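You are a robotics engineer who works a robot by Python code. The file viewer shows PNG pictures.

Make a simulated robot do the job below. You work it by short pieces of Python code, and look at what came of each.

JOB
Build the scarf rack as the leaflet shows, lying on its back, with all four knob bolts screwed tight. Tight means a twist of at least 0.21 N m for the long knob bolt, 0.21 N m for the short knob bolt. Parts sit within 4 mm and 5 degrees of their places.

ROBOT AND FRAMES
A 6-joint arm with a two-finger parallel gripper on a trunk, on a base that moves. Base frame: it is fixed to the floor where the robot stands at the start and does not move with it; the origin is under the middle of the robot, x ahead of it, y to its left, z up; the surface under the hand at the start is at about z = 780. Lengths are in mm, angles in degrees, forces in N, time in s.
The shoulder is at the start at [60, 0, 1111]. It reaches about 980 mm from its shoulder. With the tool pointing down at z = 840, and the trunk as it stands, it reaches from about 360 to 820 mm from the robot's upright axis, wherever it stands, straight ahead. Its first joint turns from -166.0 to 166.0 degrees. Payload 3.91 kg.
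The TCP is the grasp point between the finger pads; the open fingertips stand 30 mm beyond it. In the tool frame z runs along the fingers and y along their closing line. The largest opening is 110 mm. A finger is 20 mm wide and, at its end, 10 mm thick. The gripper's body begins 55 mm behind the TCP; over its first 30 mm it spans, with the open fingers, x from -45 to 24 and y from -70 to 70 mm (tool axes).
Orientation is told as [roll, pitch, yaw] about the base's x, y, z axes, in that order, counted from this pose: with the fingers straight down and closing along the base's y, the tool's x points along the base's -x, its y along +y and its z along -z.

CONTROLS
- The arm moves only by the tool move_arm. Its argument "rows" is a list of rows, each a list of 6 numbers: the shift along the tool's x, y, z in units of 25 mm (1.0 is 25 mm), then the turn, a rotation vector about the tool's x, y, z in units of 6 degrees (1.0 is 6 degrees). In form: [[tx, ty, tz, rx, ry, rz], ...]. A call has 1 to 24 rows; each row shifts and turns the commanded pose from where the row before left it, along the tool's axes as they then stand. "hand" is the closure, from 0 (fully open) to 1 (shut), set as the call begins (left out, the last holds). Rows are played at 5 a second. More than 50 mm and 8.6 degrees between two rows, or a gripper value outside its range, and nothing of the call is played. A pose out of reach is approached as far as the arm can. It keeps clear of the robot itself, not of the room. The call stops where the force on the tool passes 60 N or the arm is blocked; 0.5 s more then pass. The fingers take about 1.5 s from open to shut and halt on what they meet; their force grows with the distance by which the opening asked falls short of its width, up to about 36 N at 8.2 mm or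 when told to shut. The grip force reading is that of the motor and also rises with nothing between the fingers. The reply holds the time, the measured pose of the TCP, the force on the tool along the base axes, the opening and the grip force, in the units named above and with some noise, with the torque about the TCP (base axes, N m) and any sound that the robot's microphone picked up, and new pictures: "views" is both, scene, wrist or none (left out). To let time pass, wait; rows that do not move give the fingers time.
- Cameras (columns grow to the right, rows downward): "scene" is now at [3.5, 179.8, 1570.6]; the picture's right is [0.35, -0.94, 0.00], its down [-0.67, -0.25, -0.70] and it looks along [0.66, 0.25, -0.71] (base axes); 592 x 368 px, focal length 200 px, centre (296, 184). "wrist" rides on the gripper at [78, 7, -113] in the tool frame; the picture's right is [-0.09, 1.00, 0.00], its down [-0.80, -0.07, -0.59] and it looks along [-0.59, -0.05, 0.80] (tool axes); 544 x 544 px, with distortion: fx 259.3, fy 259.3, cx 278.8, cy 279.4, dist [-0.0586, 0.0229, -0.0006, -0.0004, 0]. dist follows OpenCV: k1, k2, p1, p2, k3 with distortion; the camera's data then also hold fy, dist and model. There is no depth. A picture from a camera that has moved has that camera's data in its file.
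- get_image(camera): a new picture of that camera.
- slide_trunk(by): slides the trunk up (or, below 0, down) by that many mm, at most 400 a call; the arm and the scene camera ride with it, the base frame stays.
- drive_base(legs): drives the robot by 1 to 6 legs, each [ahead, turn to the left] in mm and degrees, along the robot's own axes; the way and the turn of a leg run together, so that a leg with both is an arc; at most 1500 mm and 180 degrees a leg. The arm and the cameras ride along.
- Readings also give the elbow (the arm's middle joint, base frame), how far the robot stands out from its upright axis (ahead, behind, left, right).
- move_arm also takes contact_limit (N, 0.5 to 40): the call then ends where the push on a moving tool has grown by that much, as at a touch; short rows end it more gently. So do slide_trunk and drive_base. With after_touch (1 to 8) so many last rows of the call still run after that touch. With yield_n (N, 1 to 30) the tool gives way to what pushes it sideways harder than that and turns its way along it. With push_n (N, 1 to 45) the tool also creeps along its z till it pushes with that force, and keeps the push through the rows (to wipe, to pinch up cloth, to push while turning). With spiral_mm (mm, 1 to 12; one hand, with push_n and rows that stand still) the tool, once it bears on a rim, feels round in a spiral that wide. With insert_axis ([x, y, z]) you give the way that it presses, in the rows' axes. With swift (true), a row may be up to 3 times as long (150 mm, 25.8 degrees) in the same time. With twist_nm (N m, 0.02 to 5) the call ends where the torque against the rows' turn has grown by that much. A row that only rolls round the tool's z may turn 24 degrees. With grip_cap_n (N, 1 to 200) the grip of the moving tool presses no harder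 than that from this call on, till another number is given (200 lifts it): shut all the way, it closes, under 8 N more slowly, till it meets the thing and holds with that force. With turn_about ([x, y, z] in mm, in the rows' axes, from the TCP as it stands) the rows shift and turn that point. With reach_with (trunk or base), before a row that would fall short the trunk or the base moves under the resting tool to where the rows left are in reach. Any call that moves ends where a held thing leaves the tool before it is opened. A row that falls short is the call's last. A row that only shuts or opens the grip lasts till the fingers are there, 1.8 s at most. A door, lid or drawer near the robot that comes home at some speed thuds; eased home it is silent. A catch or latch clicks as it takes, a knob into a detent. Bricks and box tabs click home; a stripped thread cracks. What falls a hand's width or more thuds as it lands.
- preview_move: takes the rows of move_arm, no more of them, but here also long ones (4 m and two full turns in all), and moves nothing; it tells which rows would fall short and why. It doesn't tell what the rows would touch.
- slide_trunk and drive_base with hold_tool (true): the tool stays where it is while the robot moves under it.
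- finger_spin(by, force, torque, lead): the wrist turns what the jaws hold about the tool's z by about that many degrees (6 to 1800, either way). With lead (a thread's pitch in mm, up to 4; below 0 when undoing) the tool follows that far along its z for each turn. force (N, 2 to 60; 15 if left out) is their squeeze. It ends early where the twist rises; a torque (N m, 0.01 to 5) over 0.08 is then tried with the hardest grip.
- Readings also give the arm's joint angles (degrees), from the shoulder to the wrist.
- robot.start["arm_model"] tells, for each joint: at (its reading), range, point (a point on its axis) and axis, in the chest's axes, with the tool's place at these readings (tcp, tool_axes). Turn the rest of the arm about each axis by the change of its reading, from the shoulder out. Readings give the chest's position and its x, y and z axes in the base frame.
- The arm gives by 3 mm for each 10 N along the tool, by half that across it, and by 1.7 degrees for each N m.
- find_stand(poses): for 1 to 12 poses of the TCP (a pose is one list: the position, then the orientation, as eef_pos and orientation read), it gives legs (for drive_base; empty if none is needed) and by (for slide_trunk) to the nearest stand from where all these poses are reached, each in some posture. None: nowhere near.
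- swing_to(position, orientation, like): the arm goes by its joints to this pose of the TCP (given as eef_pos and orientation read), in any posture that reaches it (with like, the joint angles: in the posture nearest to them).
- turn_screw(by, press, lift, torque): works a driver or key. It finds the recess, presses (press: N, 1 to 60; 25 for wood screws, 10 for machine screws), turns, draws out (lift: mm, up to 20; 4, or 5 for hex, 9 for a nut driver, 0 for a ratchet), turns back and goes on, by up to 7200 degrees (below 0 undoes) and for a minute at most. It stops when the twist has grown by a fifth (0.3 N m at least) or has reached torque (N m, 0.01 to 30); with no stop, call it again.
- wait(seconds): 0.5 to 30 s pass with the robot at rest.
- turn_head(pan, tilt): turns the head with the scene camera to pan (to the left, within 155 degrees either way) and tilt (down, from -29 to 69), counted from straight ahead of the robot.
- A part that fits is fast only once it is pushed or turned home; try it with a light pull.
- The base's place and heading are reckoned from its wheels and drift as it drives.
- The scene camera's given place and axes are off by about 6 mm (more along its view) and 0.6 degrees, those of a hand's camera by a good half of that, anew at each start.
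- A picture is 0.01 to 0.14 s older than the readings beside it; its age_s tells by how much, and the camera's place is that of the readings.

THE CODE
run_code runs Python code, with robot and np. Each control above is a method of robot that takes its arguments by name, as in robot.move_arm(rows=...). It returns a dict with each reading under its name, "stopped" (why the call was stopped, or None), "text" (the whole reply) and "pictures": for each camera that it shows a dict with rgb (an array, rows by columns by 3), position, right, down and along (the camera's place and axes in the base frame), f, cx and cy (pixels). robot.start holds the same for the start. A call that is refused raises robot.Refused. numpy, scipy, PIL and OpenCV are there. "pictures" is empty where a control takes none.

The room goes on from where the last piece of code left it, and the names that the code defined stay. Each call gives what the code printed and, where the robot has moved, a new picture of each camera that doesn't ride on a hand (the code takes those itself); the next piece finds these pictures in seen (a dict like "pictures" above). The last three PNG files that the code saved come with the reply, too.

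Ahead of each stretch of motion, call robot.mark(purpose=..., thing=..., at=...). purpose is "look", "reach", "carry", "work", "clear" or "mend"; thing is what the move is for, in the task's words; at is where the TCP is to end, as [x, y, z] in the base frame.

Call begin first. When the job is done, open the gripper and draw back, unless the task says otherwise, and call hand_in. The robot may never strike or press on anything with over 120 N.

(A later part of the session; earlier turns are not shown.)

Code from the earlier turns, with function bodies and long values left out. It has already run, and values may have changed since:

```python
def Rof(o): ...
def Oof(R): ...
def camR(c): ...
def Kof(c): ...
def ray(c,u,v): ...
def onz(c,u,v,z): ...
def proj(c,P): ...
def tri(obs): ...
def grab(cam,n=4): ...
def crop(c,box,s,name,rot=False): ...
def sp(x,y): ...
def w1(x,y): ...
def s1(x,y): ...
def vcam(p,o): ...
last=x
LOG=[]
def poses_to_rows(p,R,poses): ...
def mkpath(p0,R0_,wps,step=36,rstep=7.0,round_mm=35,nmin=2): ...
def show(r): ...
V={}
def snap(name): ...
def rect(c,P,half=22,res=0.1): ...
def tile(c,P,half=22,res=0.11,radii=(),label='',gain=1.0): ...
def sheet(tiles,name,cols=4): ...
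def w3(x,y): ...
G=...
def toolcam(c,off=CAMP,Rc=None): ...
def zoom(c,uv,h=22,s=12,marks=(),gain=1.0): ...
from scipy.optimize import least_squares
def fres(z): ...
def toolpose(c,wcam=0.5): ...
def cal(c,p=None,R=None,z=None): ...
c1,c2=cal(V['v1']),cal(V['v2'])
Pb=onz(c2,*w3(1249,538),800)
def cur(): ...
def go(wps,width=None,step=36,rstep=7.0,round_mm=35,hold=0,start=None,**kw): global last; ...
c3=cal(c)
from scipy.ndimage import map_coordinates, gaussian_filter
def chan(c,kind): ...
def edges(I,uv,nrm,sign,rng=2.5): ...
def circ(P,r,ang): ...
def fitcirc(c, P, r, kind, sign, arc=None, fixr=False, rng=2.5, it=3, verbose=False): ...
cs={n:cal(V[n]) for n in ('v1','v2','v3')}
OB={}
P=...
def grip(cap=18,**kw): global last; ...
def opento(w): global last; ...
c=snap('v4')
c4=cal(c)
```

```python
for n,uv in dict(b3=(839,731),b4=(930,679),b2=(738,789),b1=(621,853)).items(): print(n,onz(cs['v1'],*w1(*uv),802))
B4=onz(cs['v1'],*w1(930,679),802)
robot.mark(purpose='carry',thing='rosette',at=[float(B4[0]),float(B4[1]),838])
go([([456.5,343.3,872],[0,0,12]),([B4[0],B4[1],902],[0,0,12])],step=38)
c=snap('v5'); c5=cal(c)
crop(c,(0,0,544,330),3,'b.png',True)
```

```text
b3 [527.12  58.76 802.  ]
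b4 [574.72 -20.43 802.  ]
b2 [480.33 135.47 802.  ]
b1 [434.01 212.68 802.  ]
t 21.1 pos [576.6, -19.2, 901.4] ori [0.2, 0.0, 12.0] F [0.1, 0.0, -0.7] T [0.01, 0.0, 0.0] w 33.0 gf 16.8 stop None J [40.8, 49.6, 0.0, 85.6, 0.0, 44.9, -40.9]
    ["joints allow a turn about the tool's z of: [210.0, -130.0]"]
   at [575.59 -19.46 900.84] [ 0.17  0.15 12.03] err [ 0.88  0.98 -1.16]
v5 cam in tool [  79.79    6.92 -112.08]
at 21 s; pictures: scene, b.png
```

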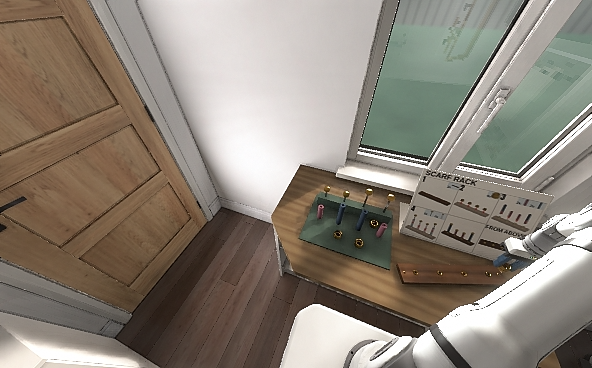

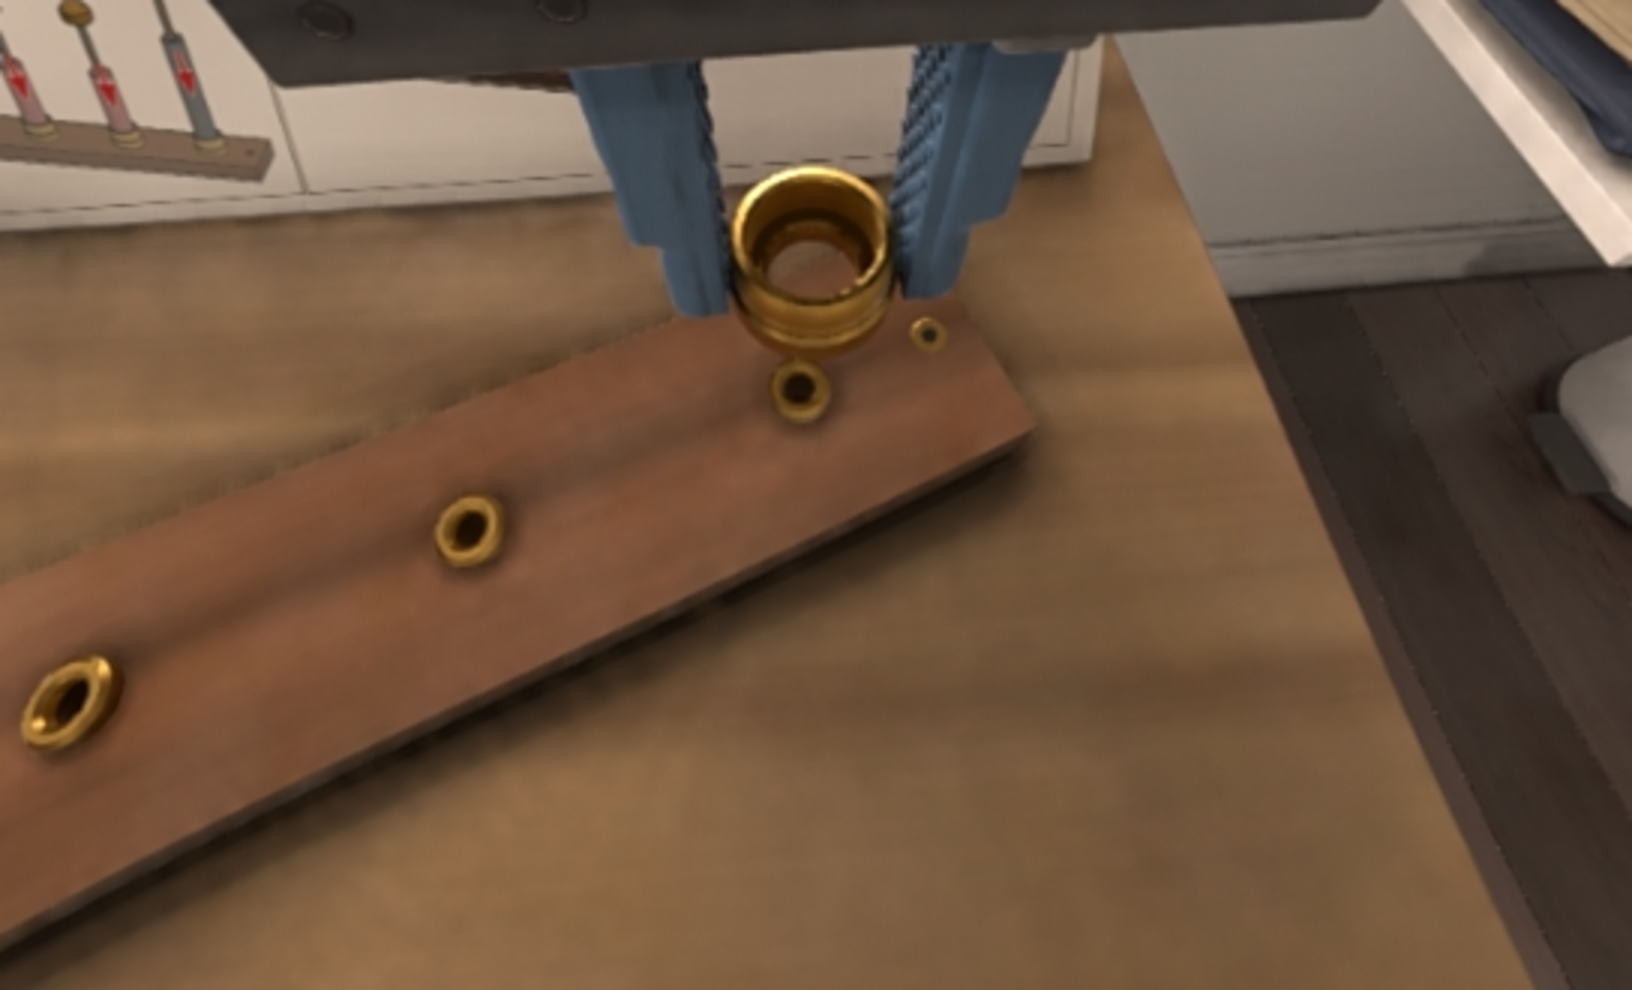

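```python
cs={n:cal(V[n]) for n in V}
H2=onz(cs['v5'],*w3(928,334),798); print(H2)
for n in ('v1','v5'):
    P,rr,sd,ok=fitcirc(cs[n],H2,2.3,'R-B',1,None,rng=2); print(n,P,rr,sd); OB.setdefault('h2',{})[n]=proj(cs[n],P)[0]
print('h2',*tri([(cs[n],*uv) for n,uv in OB['h2'].items()]))
Bs=dict(b1=[434.1,212.8,803],b2=[480.3,135.5,803],b3=[527,58.5,803],b4=[574,-19.5,803])
T=[]
for nm,ns in (('b2',('v1','v2','v5')),('b3',('v1','v5')),('b4',('v1','v5'))):
    for n in ns:
        P,rr,sd,ok=fitcirc(cs[n],Bs[nm],9,'gb',-1,None,rng=2.5); print(nm,n,P,rr,sd); OB.setdefault(nm,{})[n]=proj(cs[n],P)[0]
        T.append(tile(cs[n],Bs[nm],15,0.08,(9,4),nm+n,1.3))
    print(nm,*tri([(cs[n],*uv) for n,uv in OB[nm].items()]))
p5,R5=toolpose(V['v5'])
for dz in (15,17,19):
    P,rr,sd,ok=fitcirc(cs['v5'],p5-[0,0,dz],15.8,'R-B',-1,(-60,60),fixr=True,rng=3); P2,rr2,sd2,ok=fitcirc(cs['v5'],P,15.8,'R-B',-1,(-90,90),rng=2); print(dz,P-p5,sd,P2-p5,rr2,sd2)
T.append(tile(cs['v5'],p5-[0,0,17],24,0.128,(15.8,12.5),'held',1.3))
sheet(T,'a.png',4)
crop(V['v5'],(440,255,544,340),10,'b.png',True)
```

```text
[595.32 -52.29 798.  ]
v1 [596.23 -56.2  798.  ] 2.0728466006008506 0.1890063738457825
v5 [595.13 -52.61 798.  ] 1.9847576300400922 0.08028507157034541
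h2 [593.34 -51.99 802.89] [array([-0. , -0.2]), array([0. , 0.4])]
b2 v1 [480.42 135.75 803.  ] 10.037581691721106 0.5516029531734513
b2 v2 [479.52 137.09 803.  ] 9.795738495036725 0.4874922190971427
b2 v5 [479.85 135.89 803.  ] 9.022507595075025 0.3164072920946024
b2 [480.05 136.08 802.51] [array([ 0.3, -0.3]), array([-0.5,  0.3]), array([-0.5,  0.4])]
b3 v1 [527.5   59.04 803.  ] 9.965114150959494 0.41508172657270964
b3 v5 [526.2   59.99 803.  ] 9.318732775190078 0.41712523391627493
b3 [526.56  59.65 804.21] [array([-0.1, -0.4]), array([-0. ,  0.8])]
b4 v1 [571.66 -16.54 803.  ] 7.856451658098076 0.8279557095660776
b4 v5 [576.41 -19.4  803.  ] 8.756601796522787 0.5277685752278667
b4 [575.52 -19.52 799.45] [array([0.3, 1.4]), array([ 0. , -2.5])]
15 [ -2.15   0.07 -15.  ] 0.08748984600572472 [ -1.43   0.08 -15.  ] 15.191523237044976 0.10624344939207074
17 [ -0.69   0.2  -17.  ] 0.07108244274698511 [ -0.2    0.21 -17.  ] 15.387244010354332 0.17791542731563081
19 [  0.77   0.34 -19.  ] 0.08670152410997178 [  0.97   0.32 -19.  ] 15.626657970906905 0.18081341412346114
at 21 s; pictures: a.png, b.png
```

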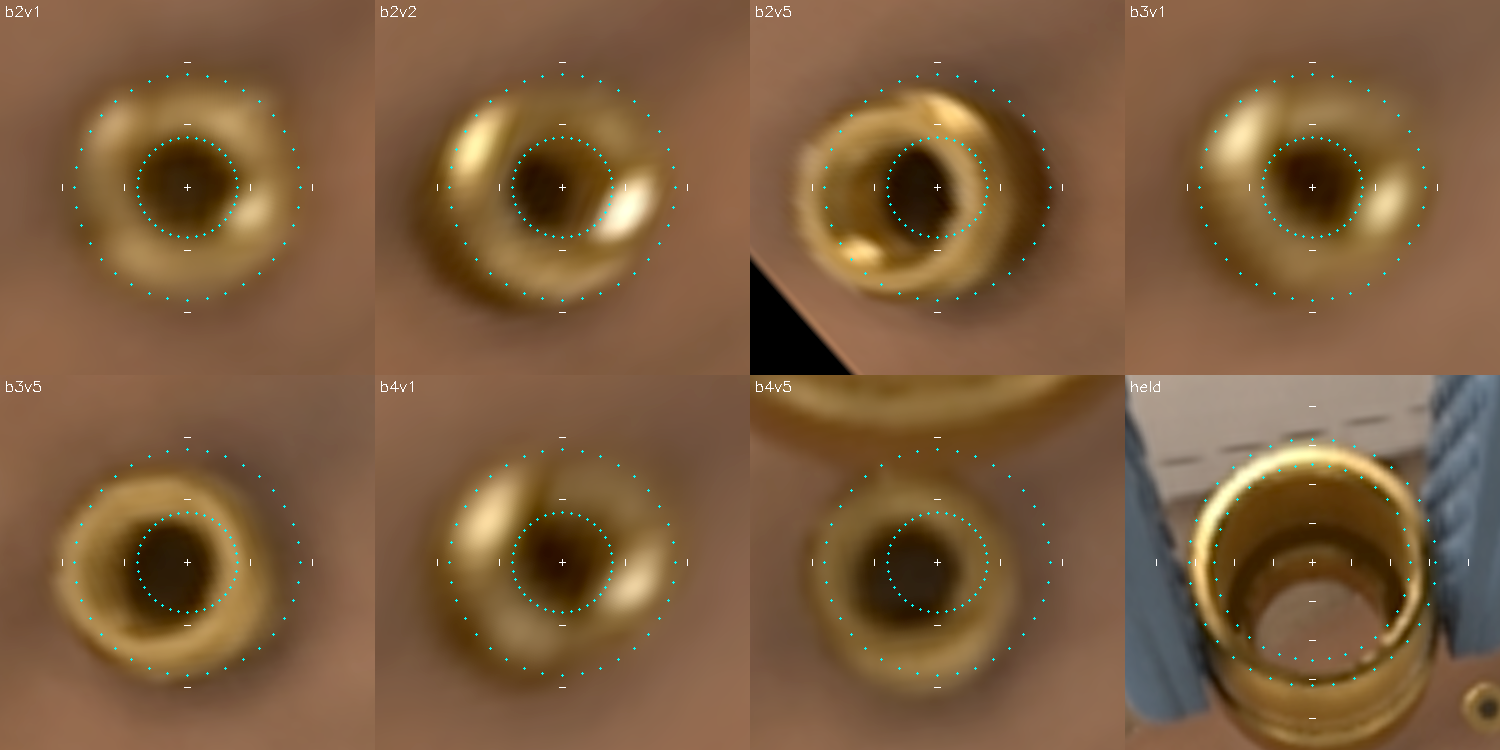

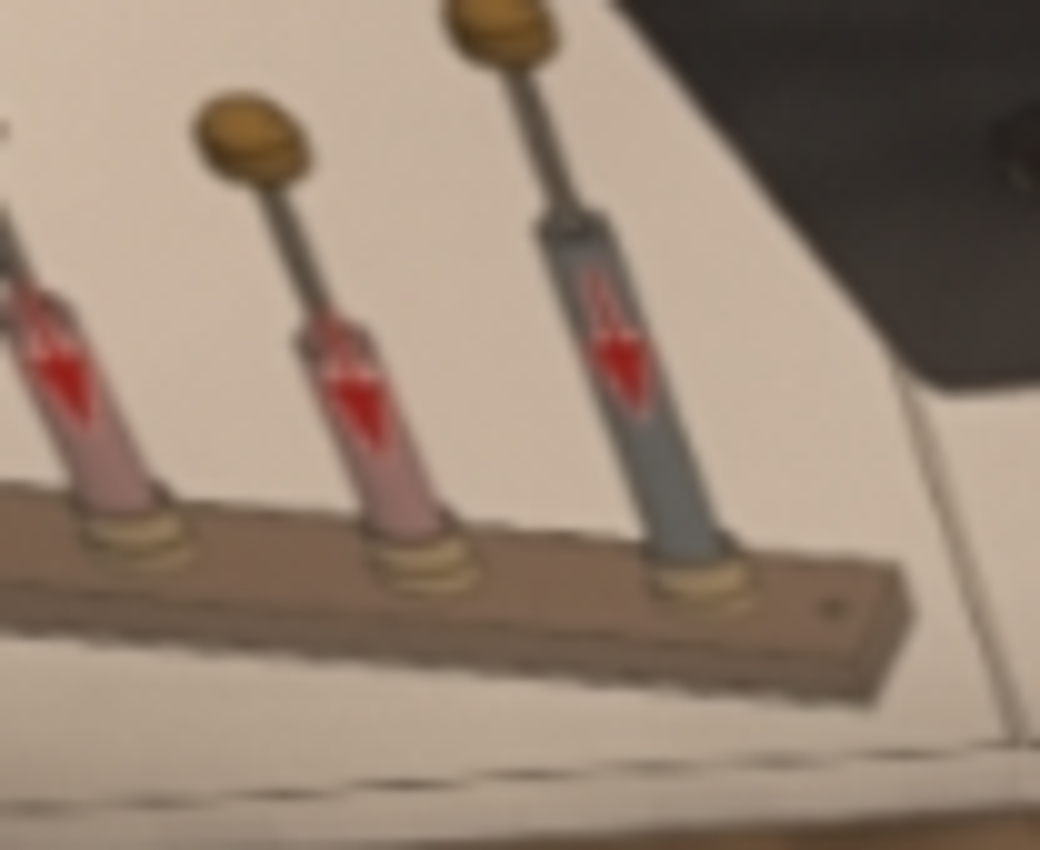

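```python
Bs=dict(b1=np.array([433.7,213.7,806.3]),b2=np.array([479.8,136.6,806.3]),b3=np.array([526.1,59.8,806.3]),b4=np.array([572.2,-17.2,806.3]))
O=[0,0,12]
def down(dz,limit=4,step=3.0,dxy=(0,0),**kw):
    global last
    p,R=cur(); n=int(np.ceil(dz/step))
    poses=[(p+np.array([dxy[0]*min(1,i),dxy[1]*min(1,i),-dz*i/n]),R) for i in range(1,n+1)]
    last=robot.move_arm(rows=poses_to_rows(p,R,poses),contact_limit=limit,**kw); show(last); q,Q=cur(); print('   at',q,Oof(Q)); return last
tgt=Bs['b4'][:2]+[0.7,-0.2]
go([([*tgt,853],O)],step=22)
e=tgt-cur()[0][:2]; print(e)
down(20,4,2.5,dxy=e*0.6)
c=snap('v6'); crop(c,(170,130,390,310),6,'b.png',True)
```

```text
t 22.3 pos [575.1, -18.0, 853.9] ori [0.2, 0.0, 12.0] F [0.4, -0.3, -0.5] T [0.01, 0.0, -0.02] w 32.6 gf 17.6 stop None J [40.7, 53.9, 0.0, 85.8, 0.0, 40.5, -40.8]
    ["joints allow a turn about the tool's z of: [210.0, -130.0]"]
   at [574.04 -16.99 853.54] [ 0.07  0.23 12.02] err [1.14 0.41 0.54]
[-1.14 -0.41]
t 24.3 pos [573.9, -19.3, 839.7] ori [0.2, 0.0, 12.0] F [1.2, 0.5, 0.0] T [0.01, -0.05, 0.01] w 33.0 gf 17.1 stop stopped in row 7: the force on the tool changed by as much as was asked; the commanded pose now lies on the row's line, as far along as the tool got J [40.9, 55.3, 0.0, 85.4, 0.0, 39.4, -41.0]
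    ["joints allow a turn about the tool's z of: [210.0, -130.0]", "stopped in row 7: the force on the tool changed by as much as was asked; the commanded pose now lies on the row's line, as far along as the tool got"]
   at [572.74 -18.48 840.02] [ 0.22  0.1  11.99]
v6 cam in tool [  79.74    9.07 -113.77]
at 24 s; pictures: scene, b.png
```

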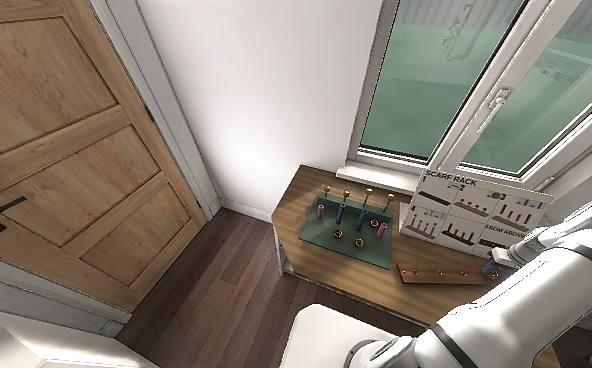

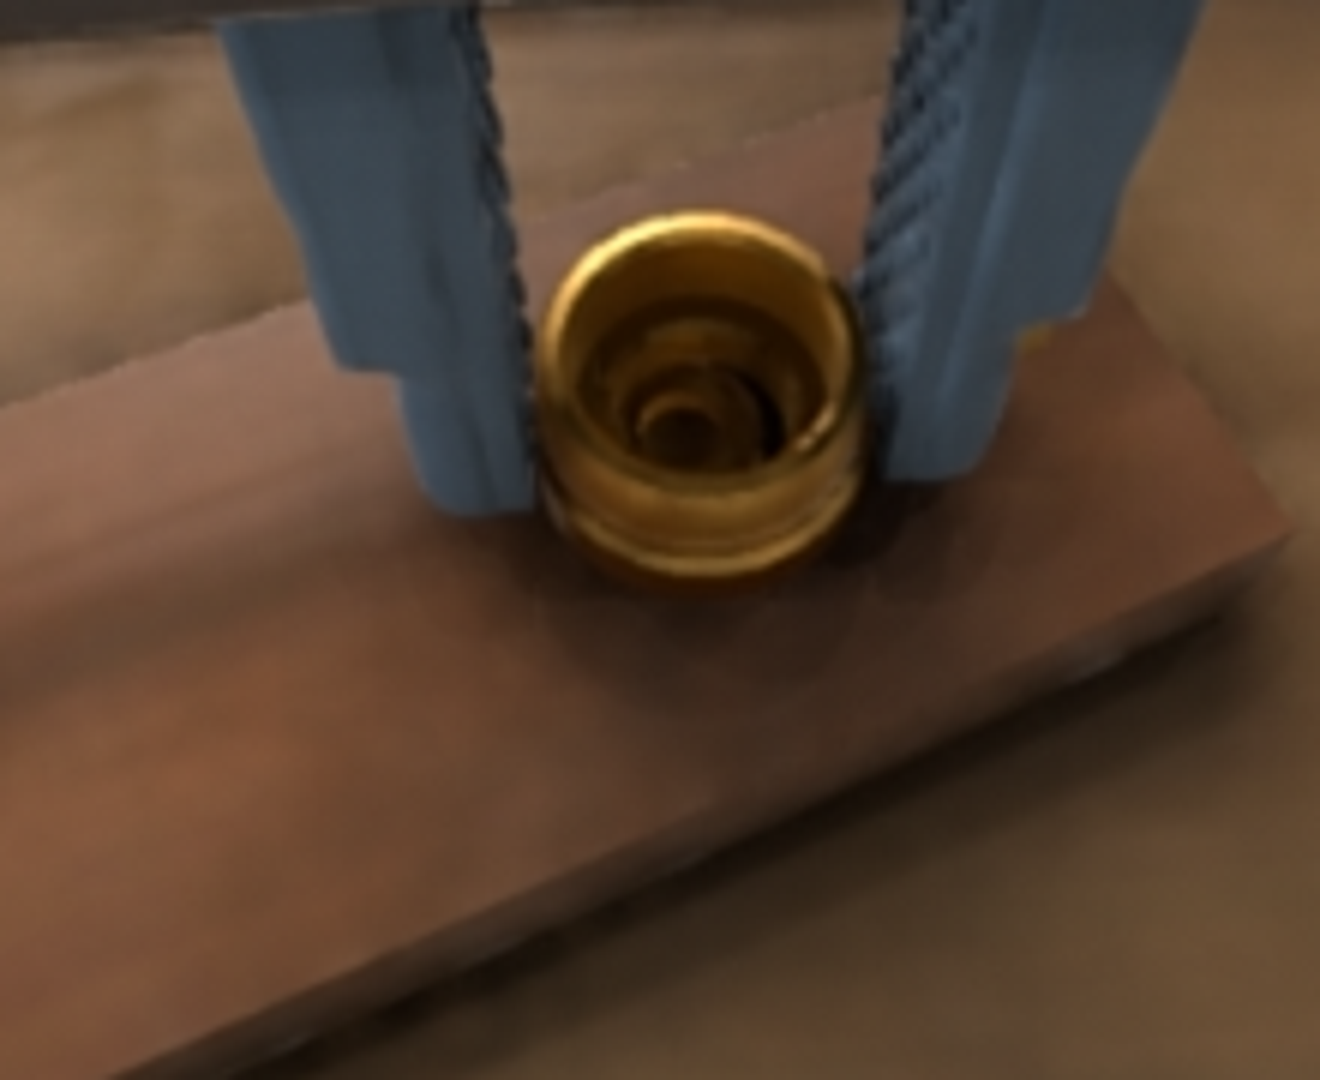

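```python
c6=cal(V['v6']); p6,_=toolpose(V['v6'])
ctr=p6[:2]+[-0.5,0.2]
sheet([tile(c6,[*ctr,806.3],20,0.06,(4,8,10),'806',2.0),tile(c6,[*ctr,823],20,0.06,(12.5,15.6),'823',1.3),tile(c6,[*ctr,801],22,0.066,(17.5,),'801',1.6),tile(c6,[*ctr,809],20,0.06,(10,12.5),'809',2.0)],'a.png',2)
# board's near top edge and right corner in v5 and v6
print(tri([(cs['v5'],*w3(1035,428)),(c6,389.5-1291/6,309.5-536/6),(cs['v1'],*w1(1013,695))]))
```

```text
(array([570.21, -81.29, 800.21]), [array([ 0.4, -0.4]), array([-0.7,  0.1]), array([0.2, 0.2])])
at 24 s; pictures: a.png
```

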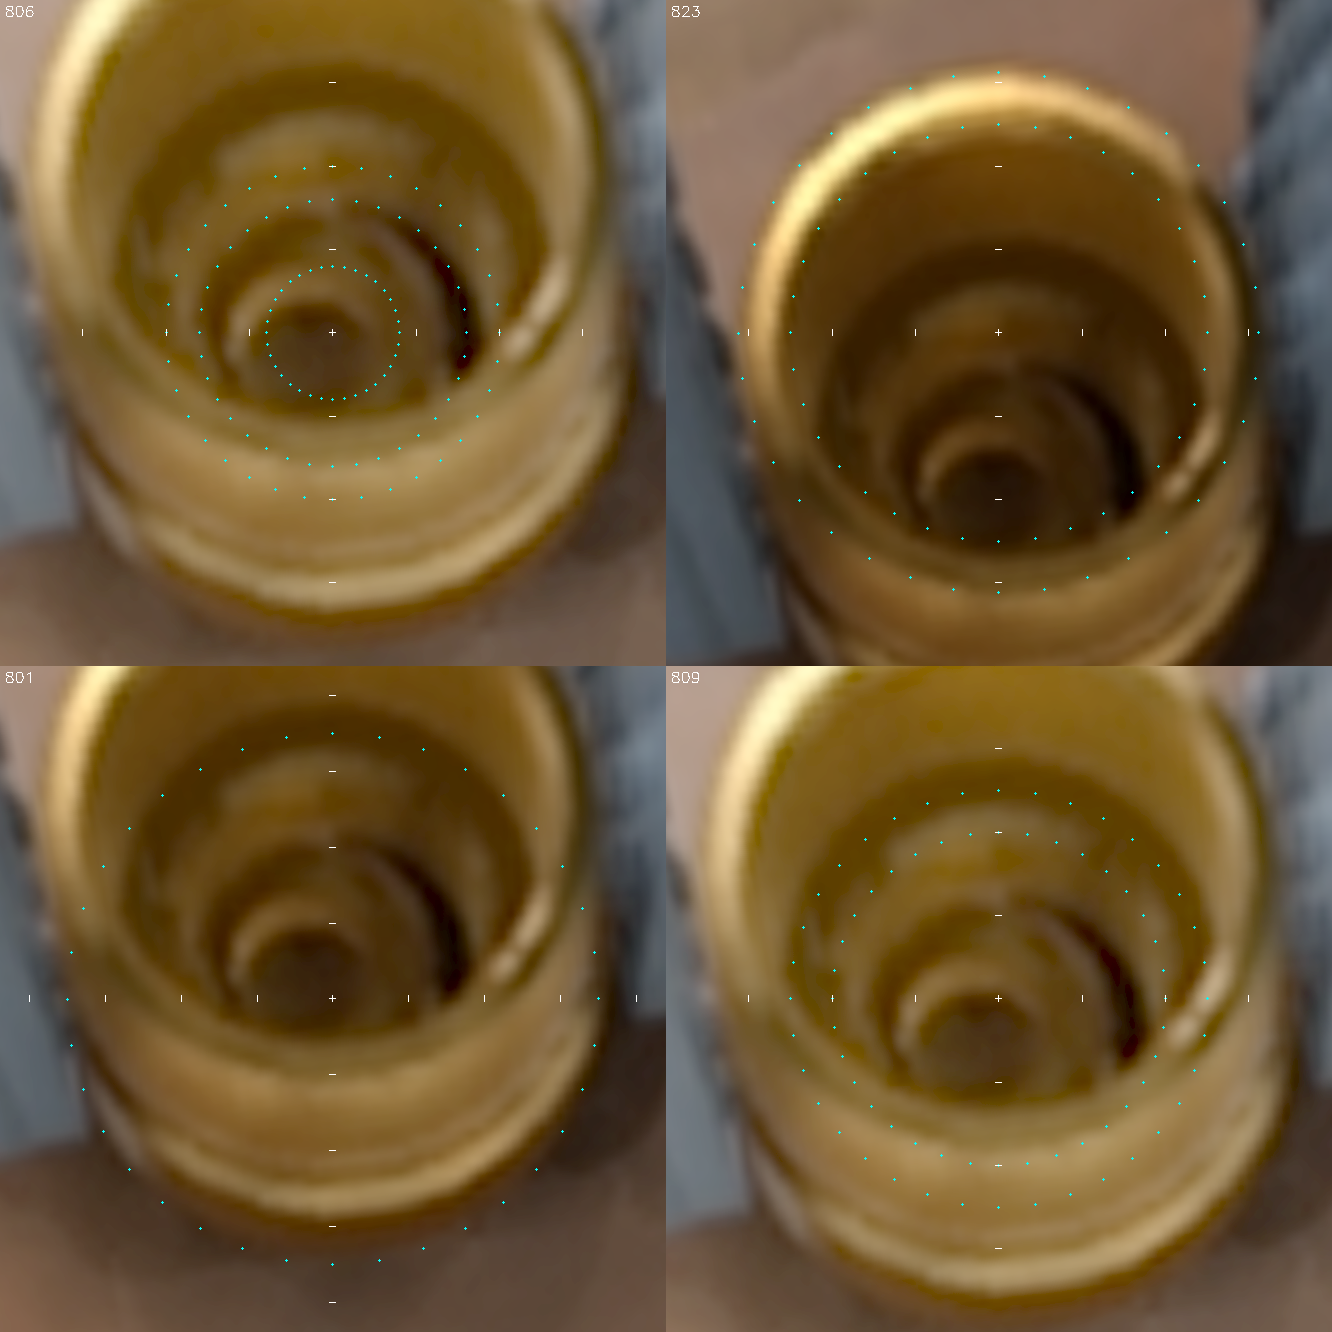

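```python
robot.mark(purpose='work',thing='rosette',at=[572.5,-17.5,839])
p,R=cur()
poses=[(p+np.array([-0.3,0.9,-dz]),R) for dz in (0,1.5,3,4.5,6,7.5)]
last=robot.move_arm(rows=poses_to_rows(p,R,poses),contact_limit=6); show(last); print(cur()[0])
c=snap('v7'); crop(c,(170,130,390,310),6,'b.png',True)
```

```text
t 26.0 pos [574.9, -16.5, 837.7] ori [0.2, -0.2, 12.1] F [0.0, 0.7, 0.8] T [0.03, -0.04, -0.02] w 33.0 gf 17.4 stop stopped in row 6: the force on the tool changed by as much as was asked; the commanded pose now lies on the row's line, as far along as the tool got J [40.8, 55.4, 0.0, 85.7, 0.2, 38.8, -41.1]
    ["joints allow a turn about the tool's z of: [210.0, -130.0]", "stopped in row 6: the force on the tool changed by as much as was asked; the commanded pose now lies on the row's line, as far along as the tool got"]
[574.33 -16.92 837.29]
v7 cam in tool [  79.03    6.78 -112.35]
at 26 s; pictures: scene, b.png
```

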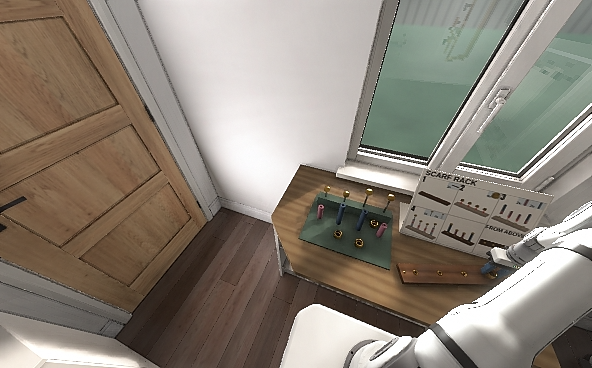

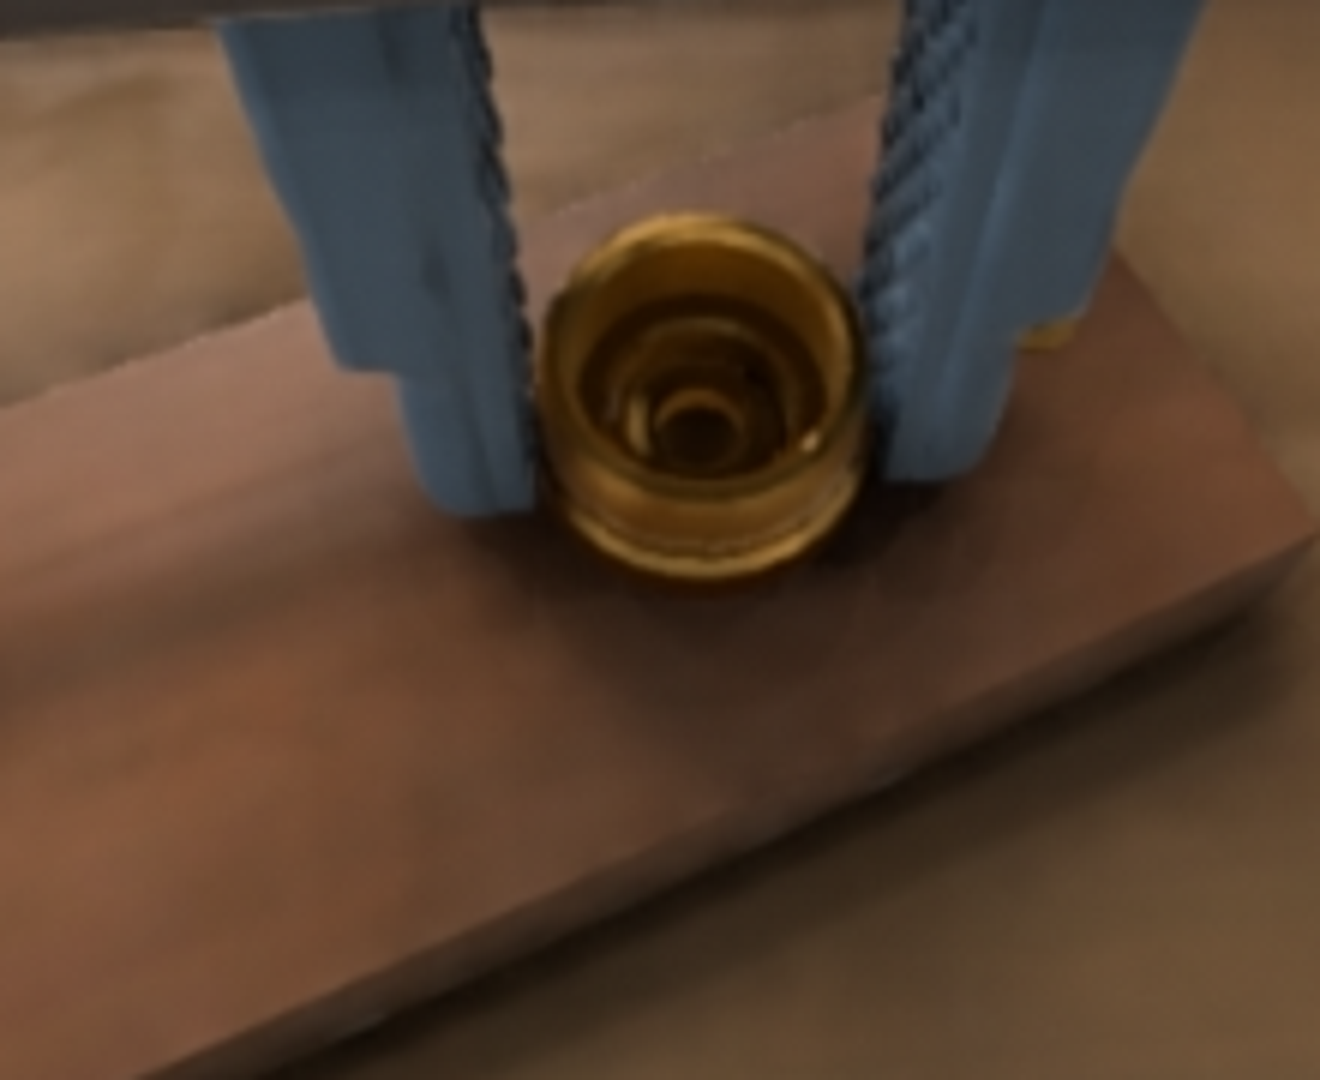

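```python
def release_go(wps,width,**kw):
    # one still row for the fingers, then the path
    global last
    p,R=cur(); poses=mkpath(p,R,wps,kw.pop('step',36),kw.pop('rstep',7.0),kw.pop('round_mm',30))
    rows=[[0]*6]+poses_to_rows(p,R,poses); assert len(rows)<=24,len(rows)
    pv=robot.preview_move(rows=rows)
    if 'every row is in reach' not in pv['text']: print(pv['text']); raise RuntimeError('reach')
    last=robot.move_arm(rows=rows,hand=float(1-width/110),**kw); show(last); q,Q=cur(); print('   at',q,Oof(Q),'err',q-poses[-1][0]); return last
p,R=cur()
robot.mark(purpose='clear',thing='rosette',at=[float(p[0]),float(p[1]),872])
release_go([([p[0],p[1],872],O)],52,step=25)
c=snap('v8'); crop(c,(0,0,544,330),3,'a.png',True)
robot.mark(purpose='reach',thing='rosette',at=[437,437.3,822])
go([([545,30,890],O),([437,330,890],O),([437,437.3,885],O)],step=40)
c=snap('v9'); crop(c,(0,0,544,330),3,'b.png',True)
```

```text
t 27.6 pos [573.1, -16.8, 872.4] ori [0.1, -0.3, 12.1] F [-0.3, 0.3, 0.3] T [-0.04, 0.0, -0.01] w 51.9 gf 0.1 stop None J [40.9, 51.8, 0.0, 86.7, 0.2, 41.4, -41.2]
    ["joints allow a turn about the tool's z of: [210.0, -130.0]"]
   at [572.46 -16.82 872.04] [-0.01 -0.14 12.05] err [-1.87  0.11  0.04]
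v8 cam in tool [  78.94    7.53 -112.5 ]
t 30.9 pos [433.9, 435.7, 884.1] ori [0.1, -0.2, 12.1] F [0.0, 0.6, 0.2] T [-0.01, -0.03, 0.01] w 51.9 gf 0.1 stop None J [-9.7, 34.4, 0.0, 124.3, -0.1, 21.2, 9.6]
    ["joints allow a turn about the tool's z of: [160.0, -180.0]"]
   at [433.5  435.71 884.31] [-0.04 -0.01 11.94] err [-3.5  -1.59 -0.69]
v9 cam in tool [  78.39    7.68 -113.66]
at 31 s; pictures: scene, a.png, b.png
```

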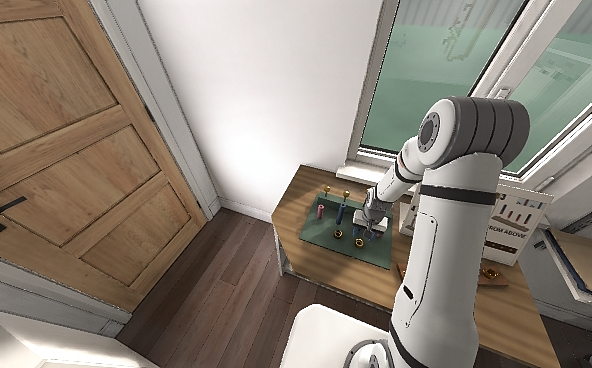

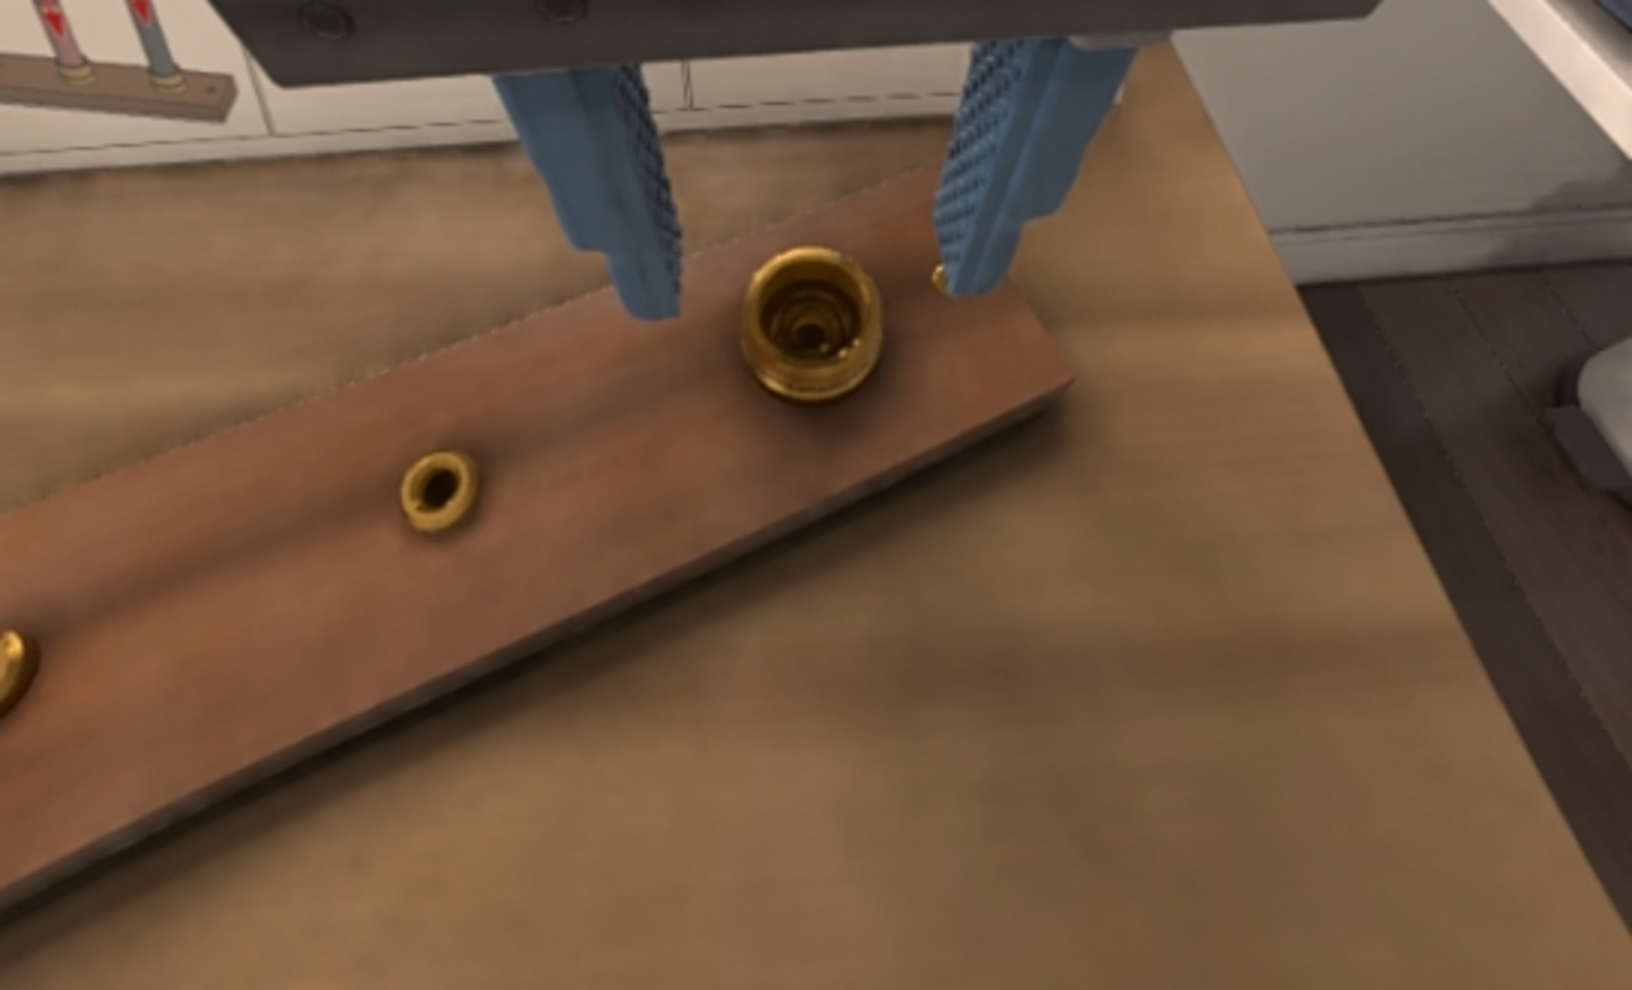

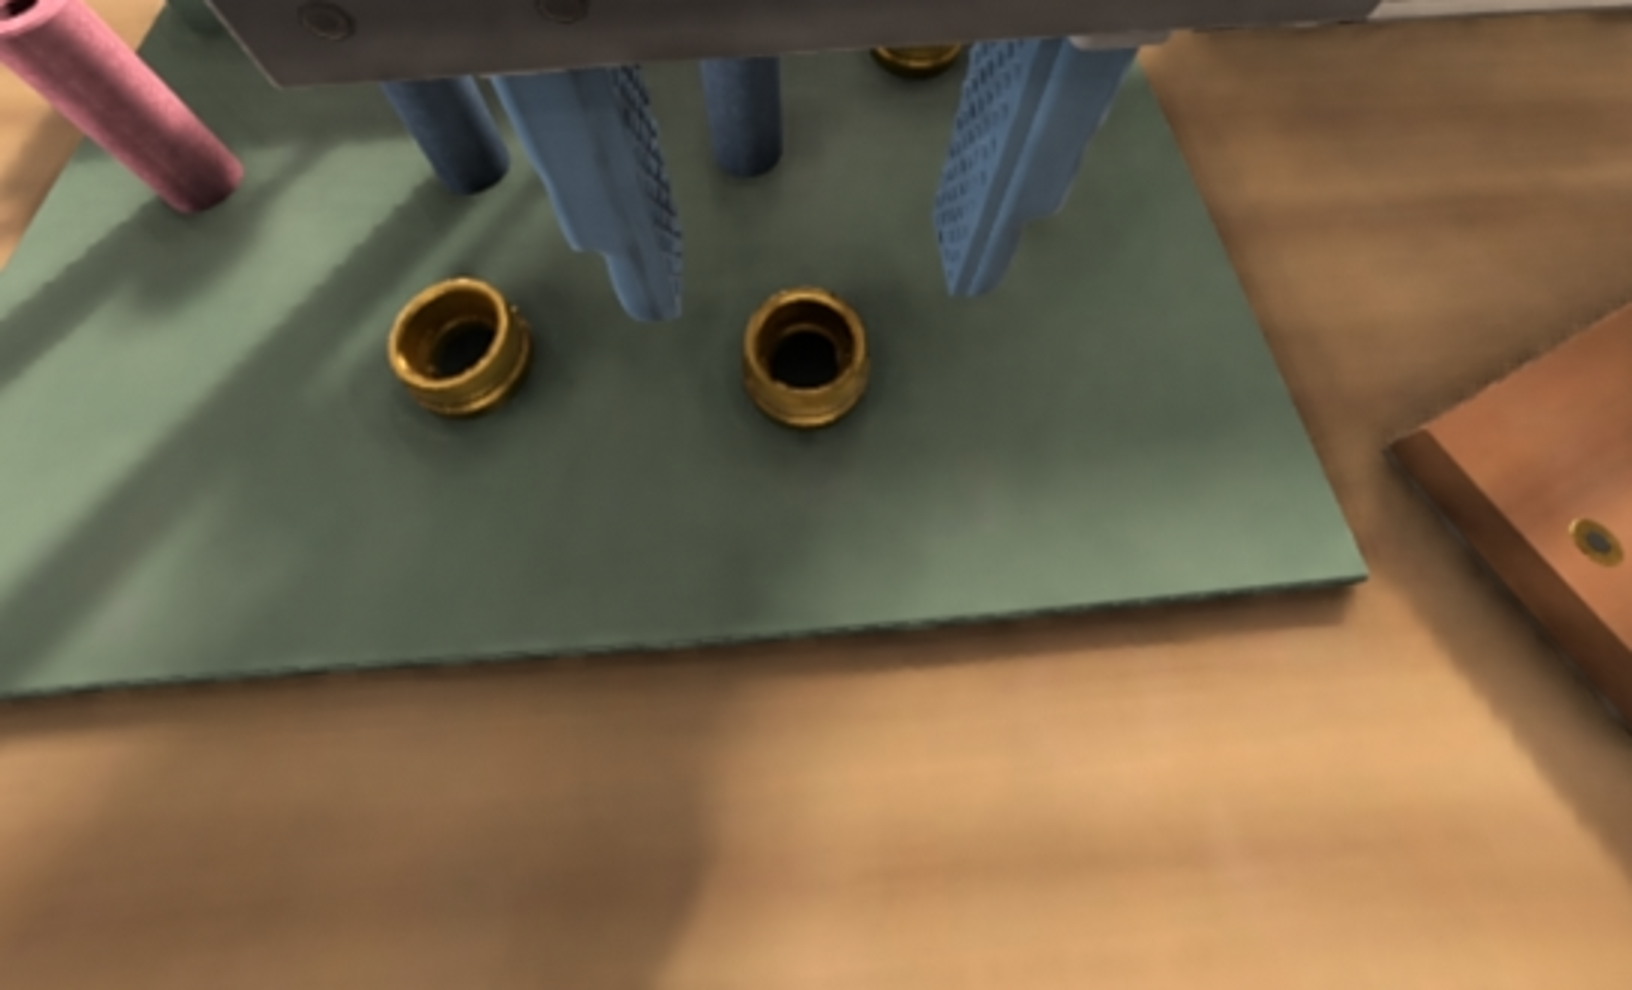

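```python
cs={n:cal(V[n]) for n in V}
def ros(n,P0,z,r=15.6,kind='R-G',arc=(-85,85)):
    P,rr,sd,ok=fitcirc(cs[n],[P0[0],P0[1],z],r,kind,-1,arc,rng=4); P,rr,sd,ok=fitcirc(cs[n],P,r,kind,-1,arc,rng=2); return P,round(rr,2),round(sd,2)
for nm,P0,ns in (('r2',(437,437.3),('v1','v2','v3','v4','v9')),('r1',(427,529),('v1','v2','v9'))):
    OB[nm]={}
    for n in ns:
        P,rr,sd=ros(n,P0,806.5); print(nm,n,P,rr,sd); OB[nm][n]=proj(cs[n],P)[0]
    print(nm,*tri([(cs[n],*uv) for n,uv in OB[nm].items()]))
print('h1',*tri([(cs[n],*uv) for n,uv in OB['h1'].items()]+[(cs['v9'],*w3(1597,541))]))
print('m2',*tri([(cs['v1'],*w1(487,897)),(cs['v2'],*w3(956,636)),(cs['v3'],*w3(1030,626)),(cs['v9'],*w3(1367,577))]))
# sleeves: base circles (near side) on the mat
for nm,P0,ns,kind,sg in (('s2',(507,467),('v1','v2','v3','v9'),'B-G',-1),('s1',(489,557),('v1','v2','v3','v9'),'B-G',-1),('p2',(527,376),('v1','v2','v3'),'R-G',-1),('p1',(470,646),('v1','v2','v9'),'R-G',-1)):
    for n in ns:
        P,rr,sd,ok=fitcirc(cs[n],[*P0,783.5],11,kind,sg,(100,260),rng=4); print(nm,n,P,round(rr,2),round(sd,2))
```

```text
r2 v1 [437.12 435.56 806.5 ] 15.66 0.07
r2 v2 [436.8  437.26 806.5 ] 15.57 0.05
r2 v3 [437.   437.45 806.5 ] 15.49 0.09
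r2 v4 [436.77 437.84 806.5 ] 15.46 0.06
r2 v9 [435.94 436.93 806.5 ] 15.61 0.11
r2 [436.63 436.85 806.71] [array([ 1.1, -0.2]), array([-0.3, -0.2]), array([-0.5, -0.5]), array([-1.3, -0.2]), array([-0.2,  0.9])]
r1 v1 [427.55 527.01 806.5 ] 15.68 0.15
r1 v2 [427.67 529.14 806.5 ] 15.6 0.08
r1 v9 [427.   529.56 806.5 ] 15.62 0.1
r1 [427.99 530.53 803.57] [array([0.9, 0.4]), array([-0.7, -0.4]), array([-0.6, -0.2])]
h1 [412.41 248.53 800.08] [array([ 0.4, -0.4]), array([-1.1,  0. ]), array([-0.7, -0.4]), array([1.9, 1. ])]
m2 [400.96 294.6  784.85] [array([0.8, 0.3]), array([-1.3, -0.7]), array([-1. , -0.3]), array([1.2, 0.4])]
s2 v1 [510.02 464.7  783.5 ] 11.07 0.27
s2 v2 [511.72 466.98 783.5 ] 11.89 0.67
s2 v3 [513.25 468.65 783.5 ] 11.99 0.17
s2 v9 [512.47 465.27 783.5 ] 11.75 0.2
s1 v1 [492.63 554.03 783.5 ] 11.59 0.3
s1 v2 [493.59 556.41 783.5 ] 11.59 0.22
s1 v3 [494.42 558.83 783.5 ] 11.84 0.26
s1 v9 [494.4 556.3 783.5] 11.96 0.18
p2 v1 [528.79 376.51 783.5 ] 11.9 0.21
p2 v2 [529.56 377.14 783.5 ] 11.75 0.19
p2 v3 [531.7  377.62 783.5 ] 11.92 0.26
p1 v1 [474.42 642.45 783.5 ] 11.45 0.27
p1 v2 [475.38 645.86 783.5 ] 11.91 0.32
p1 v9 [475.76 646.35 783.5 ] 12.04 0.23
at 31 s; pictures: none, as the robot has not moved
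```

```python
go([([436.2,437.0,822],O)],step=20)
c=snap('v10'); cs['v10']=cal(c); print(ros('v10',(436.4,437),806.5),cur()[0])
grip(18)
c=snap('v11'); crop(c,(170,130,390,310),4,'a.png',True); zg=cur()[0][2]; print('zg',zg)
assert 30<last['grip_width']<36
B=Bs['b3']; robot.mark(purpose='carry',thing='rosette',at=[float(B[0]),float(B[1]),837])
go([([436.2,437,880],O),([440,330,895],O),([B[0],B[1],900],O)],step=40)
c=snap('v12'); crop(c,(0,0,544,330),3,'b.png',True)
```

```text
t 32.4 pos [437.3, 437.5, 822.6] ori [0.2, -0.2, 12.1] F [0.0, -0.4, 0.0] T [0.02, -0.03, 0.03] w 51.9 gf 0.1 stop None J [-9.7, 43.4, 0.0, 122.3, 0.2, 14.2, 9.4]
    ["joints allow a turn about the tool's z of: [160.0, -180.0]"]
   at [437.22 437.52 822.65] [ 0.11 -0.02 11.96] err [1.02 0.52 0.65]
v10 cam in tool [  77.77    7.44 -113.35]
(array([438.27, 437.02, 806.5 ]), np.float64(15.39), np.float64(0.17)) [437.22 437.52 822.65]
t 33.7 pos [438.1, 438.0, 819.7] ori [-0.1, -0.1, 12.5] F [0.8, 0.0, -0.6] T [0.01, -0.01, 0.02] w 33.3 gf 16.8 stop None J [-9.9, 43.5, 0.0, 122.2, 0.1, 14.2, 9.1]
    ['mean force: [0.0, -0.23, 0.14]', "joints allow a turn about the tool's z of: [160.0, -180.0]"]
v11 cam in tool [  79.95    8.35 -113.95]
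zg 820.1035098606968
t 36.9 pos [526.1, 57.4, 904.6] ori [0.0, -0.1, 12.1] F [0.0, 0.4, -0.9] T [0.01, -0.02, 0.03] w 33.3 gf 16.2 stop None J [36.2, 40.8, 0.0, 103.7, 0.1, 35.4, -36.5]
    ["joints allow a turn about the tool's z of: [200.0, -130.0]"]
   at [525.44  58.03 904.32] [ 0.03 -0.03 12.08] err [-0.66 -1.77  4.32]
v12 cam in tool [  78.89    8.47 -112.54]
at 37 s; pictures: scene, a.png, b.png
```

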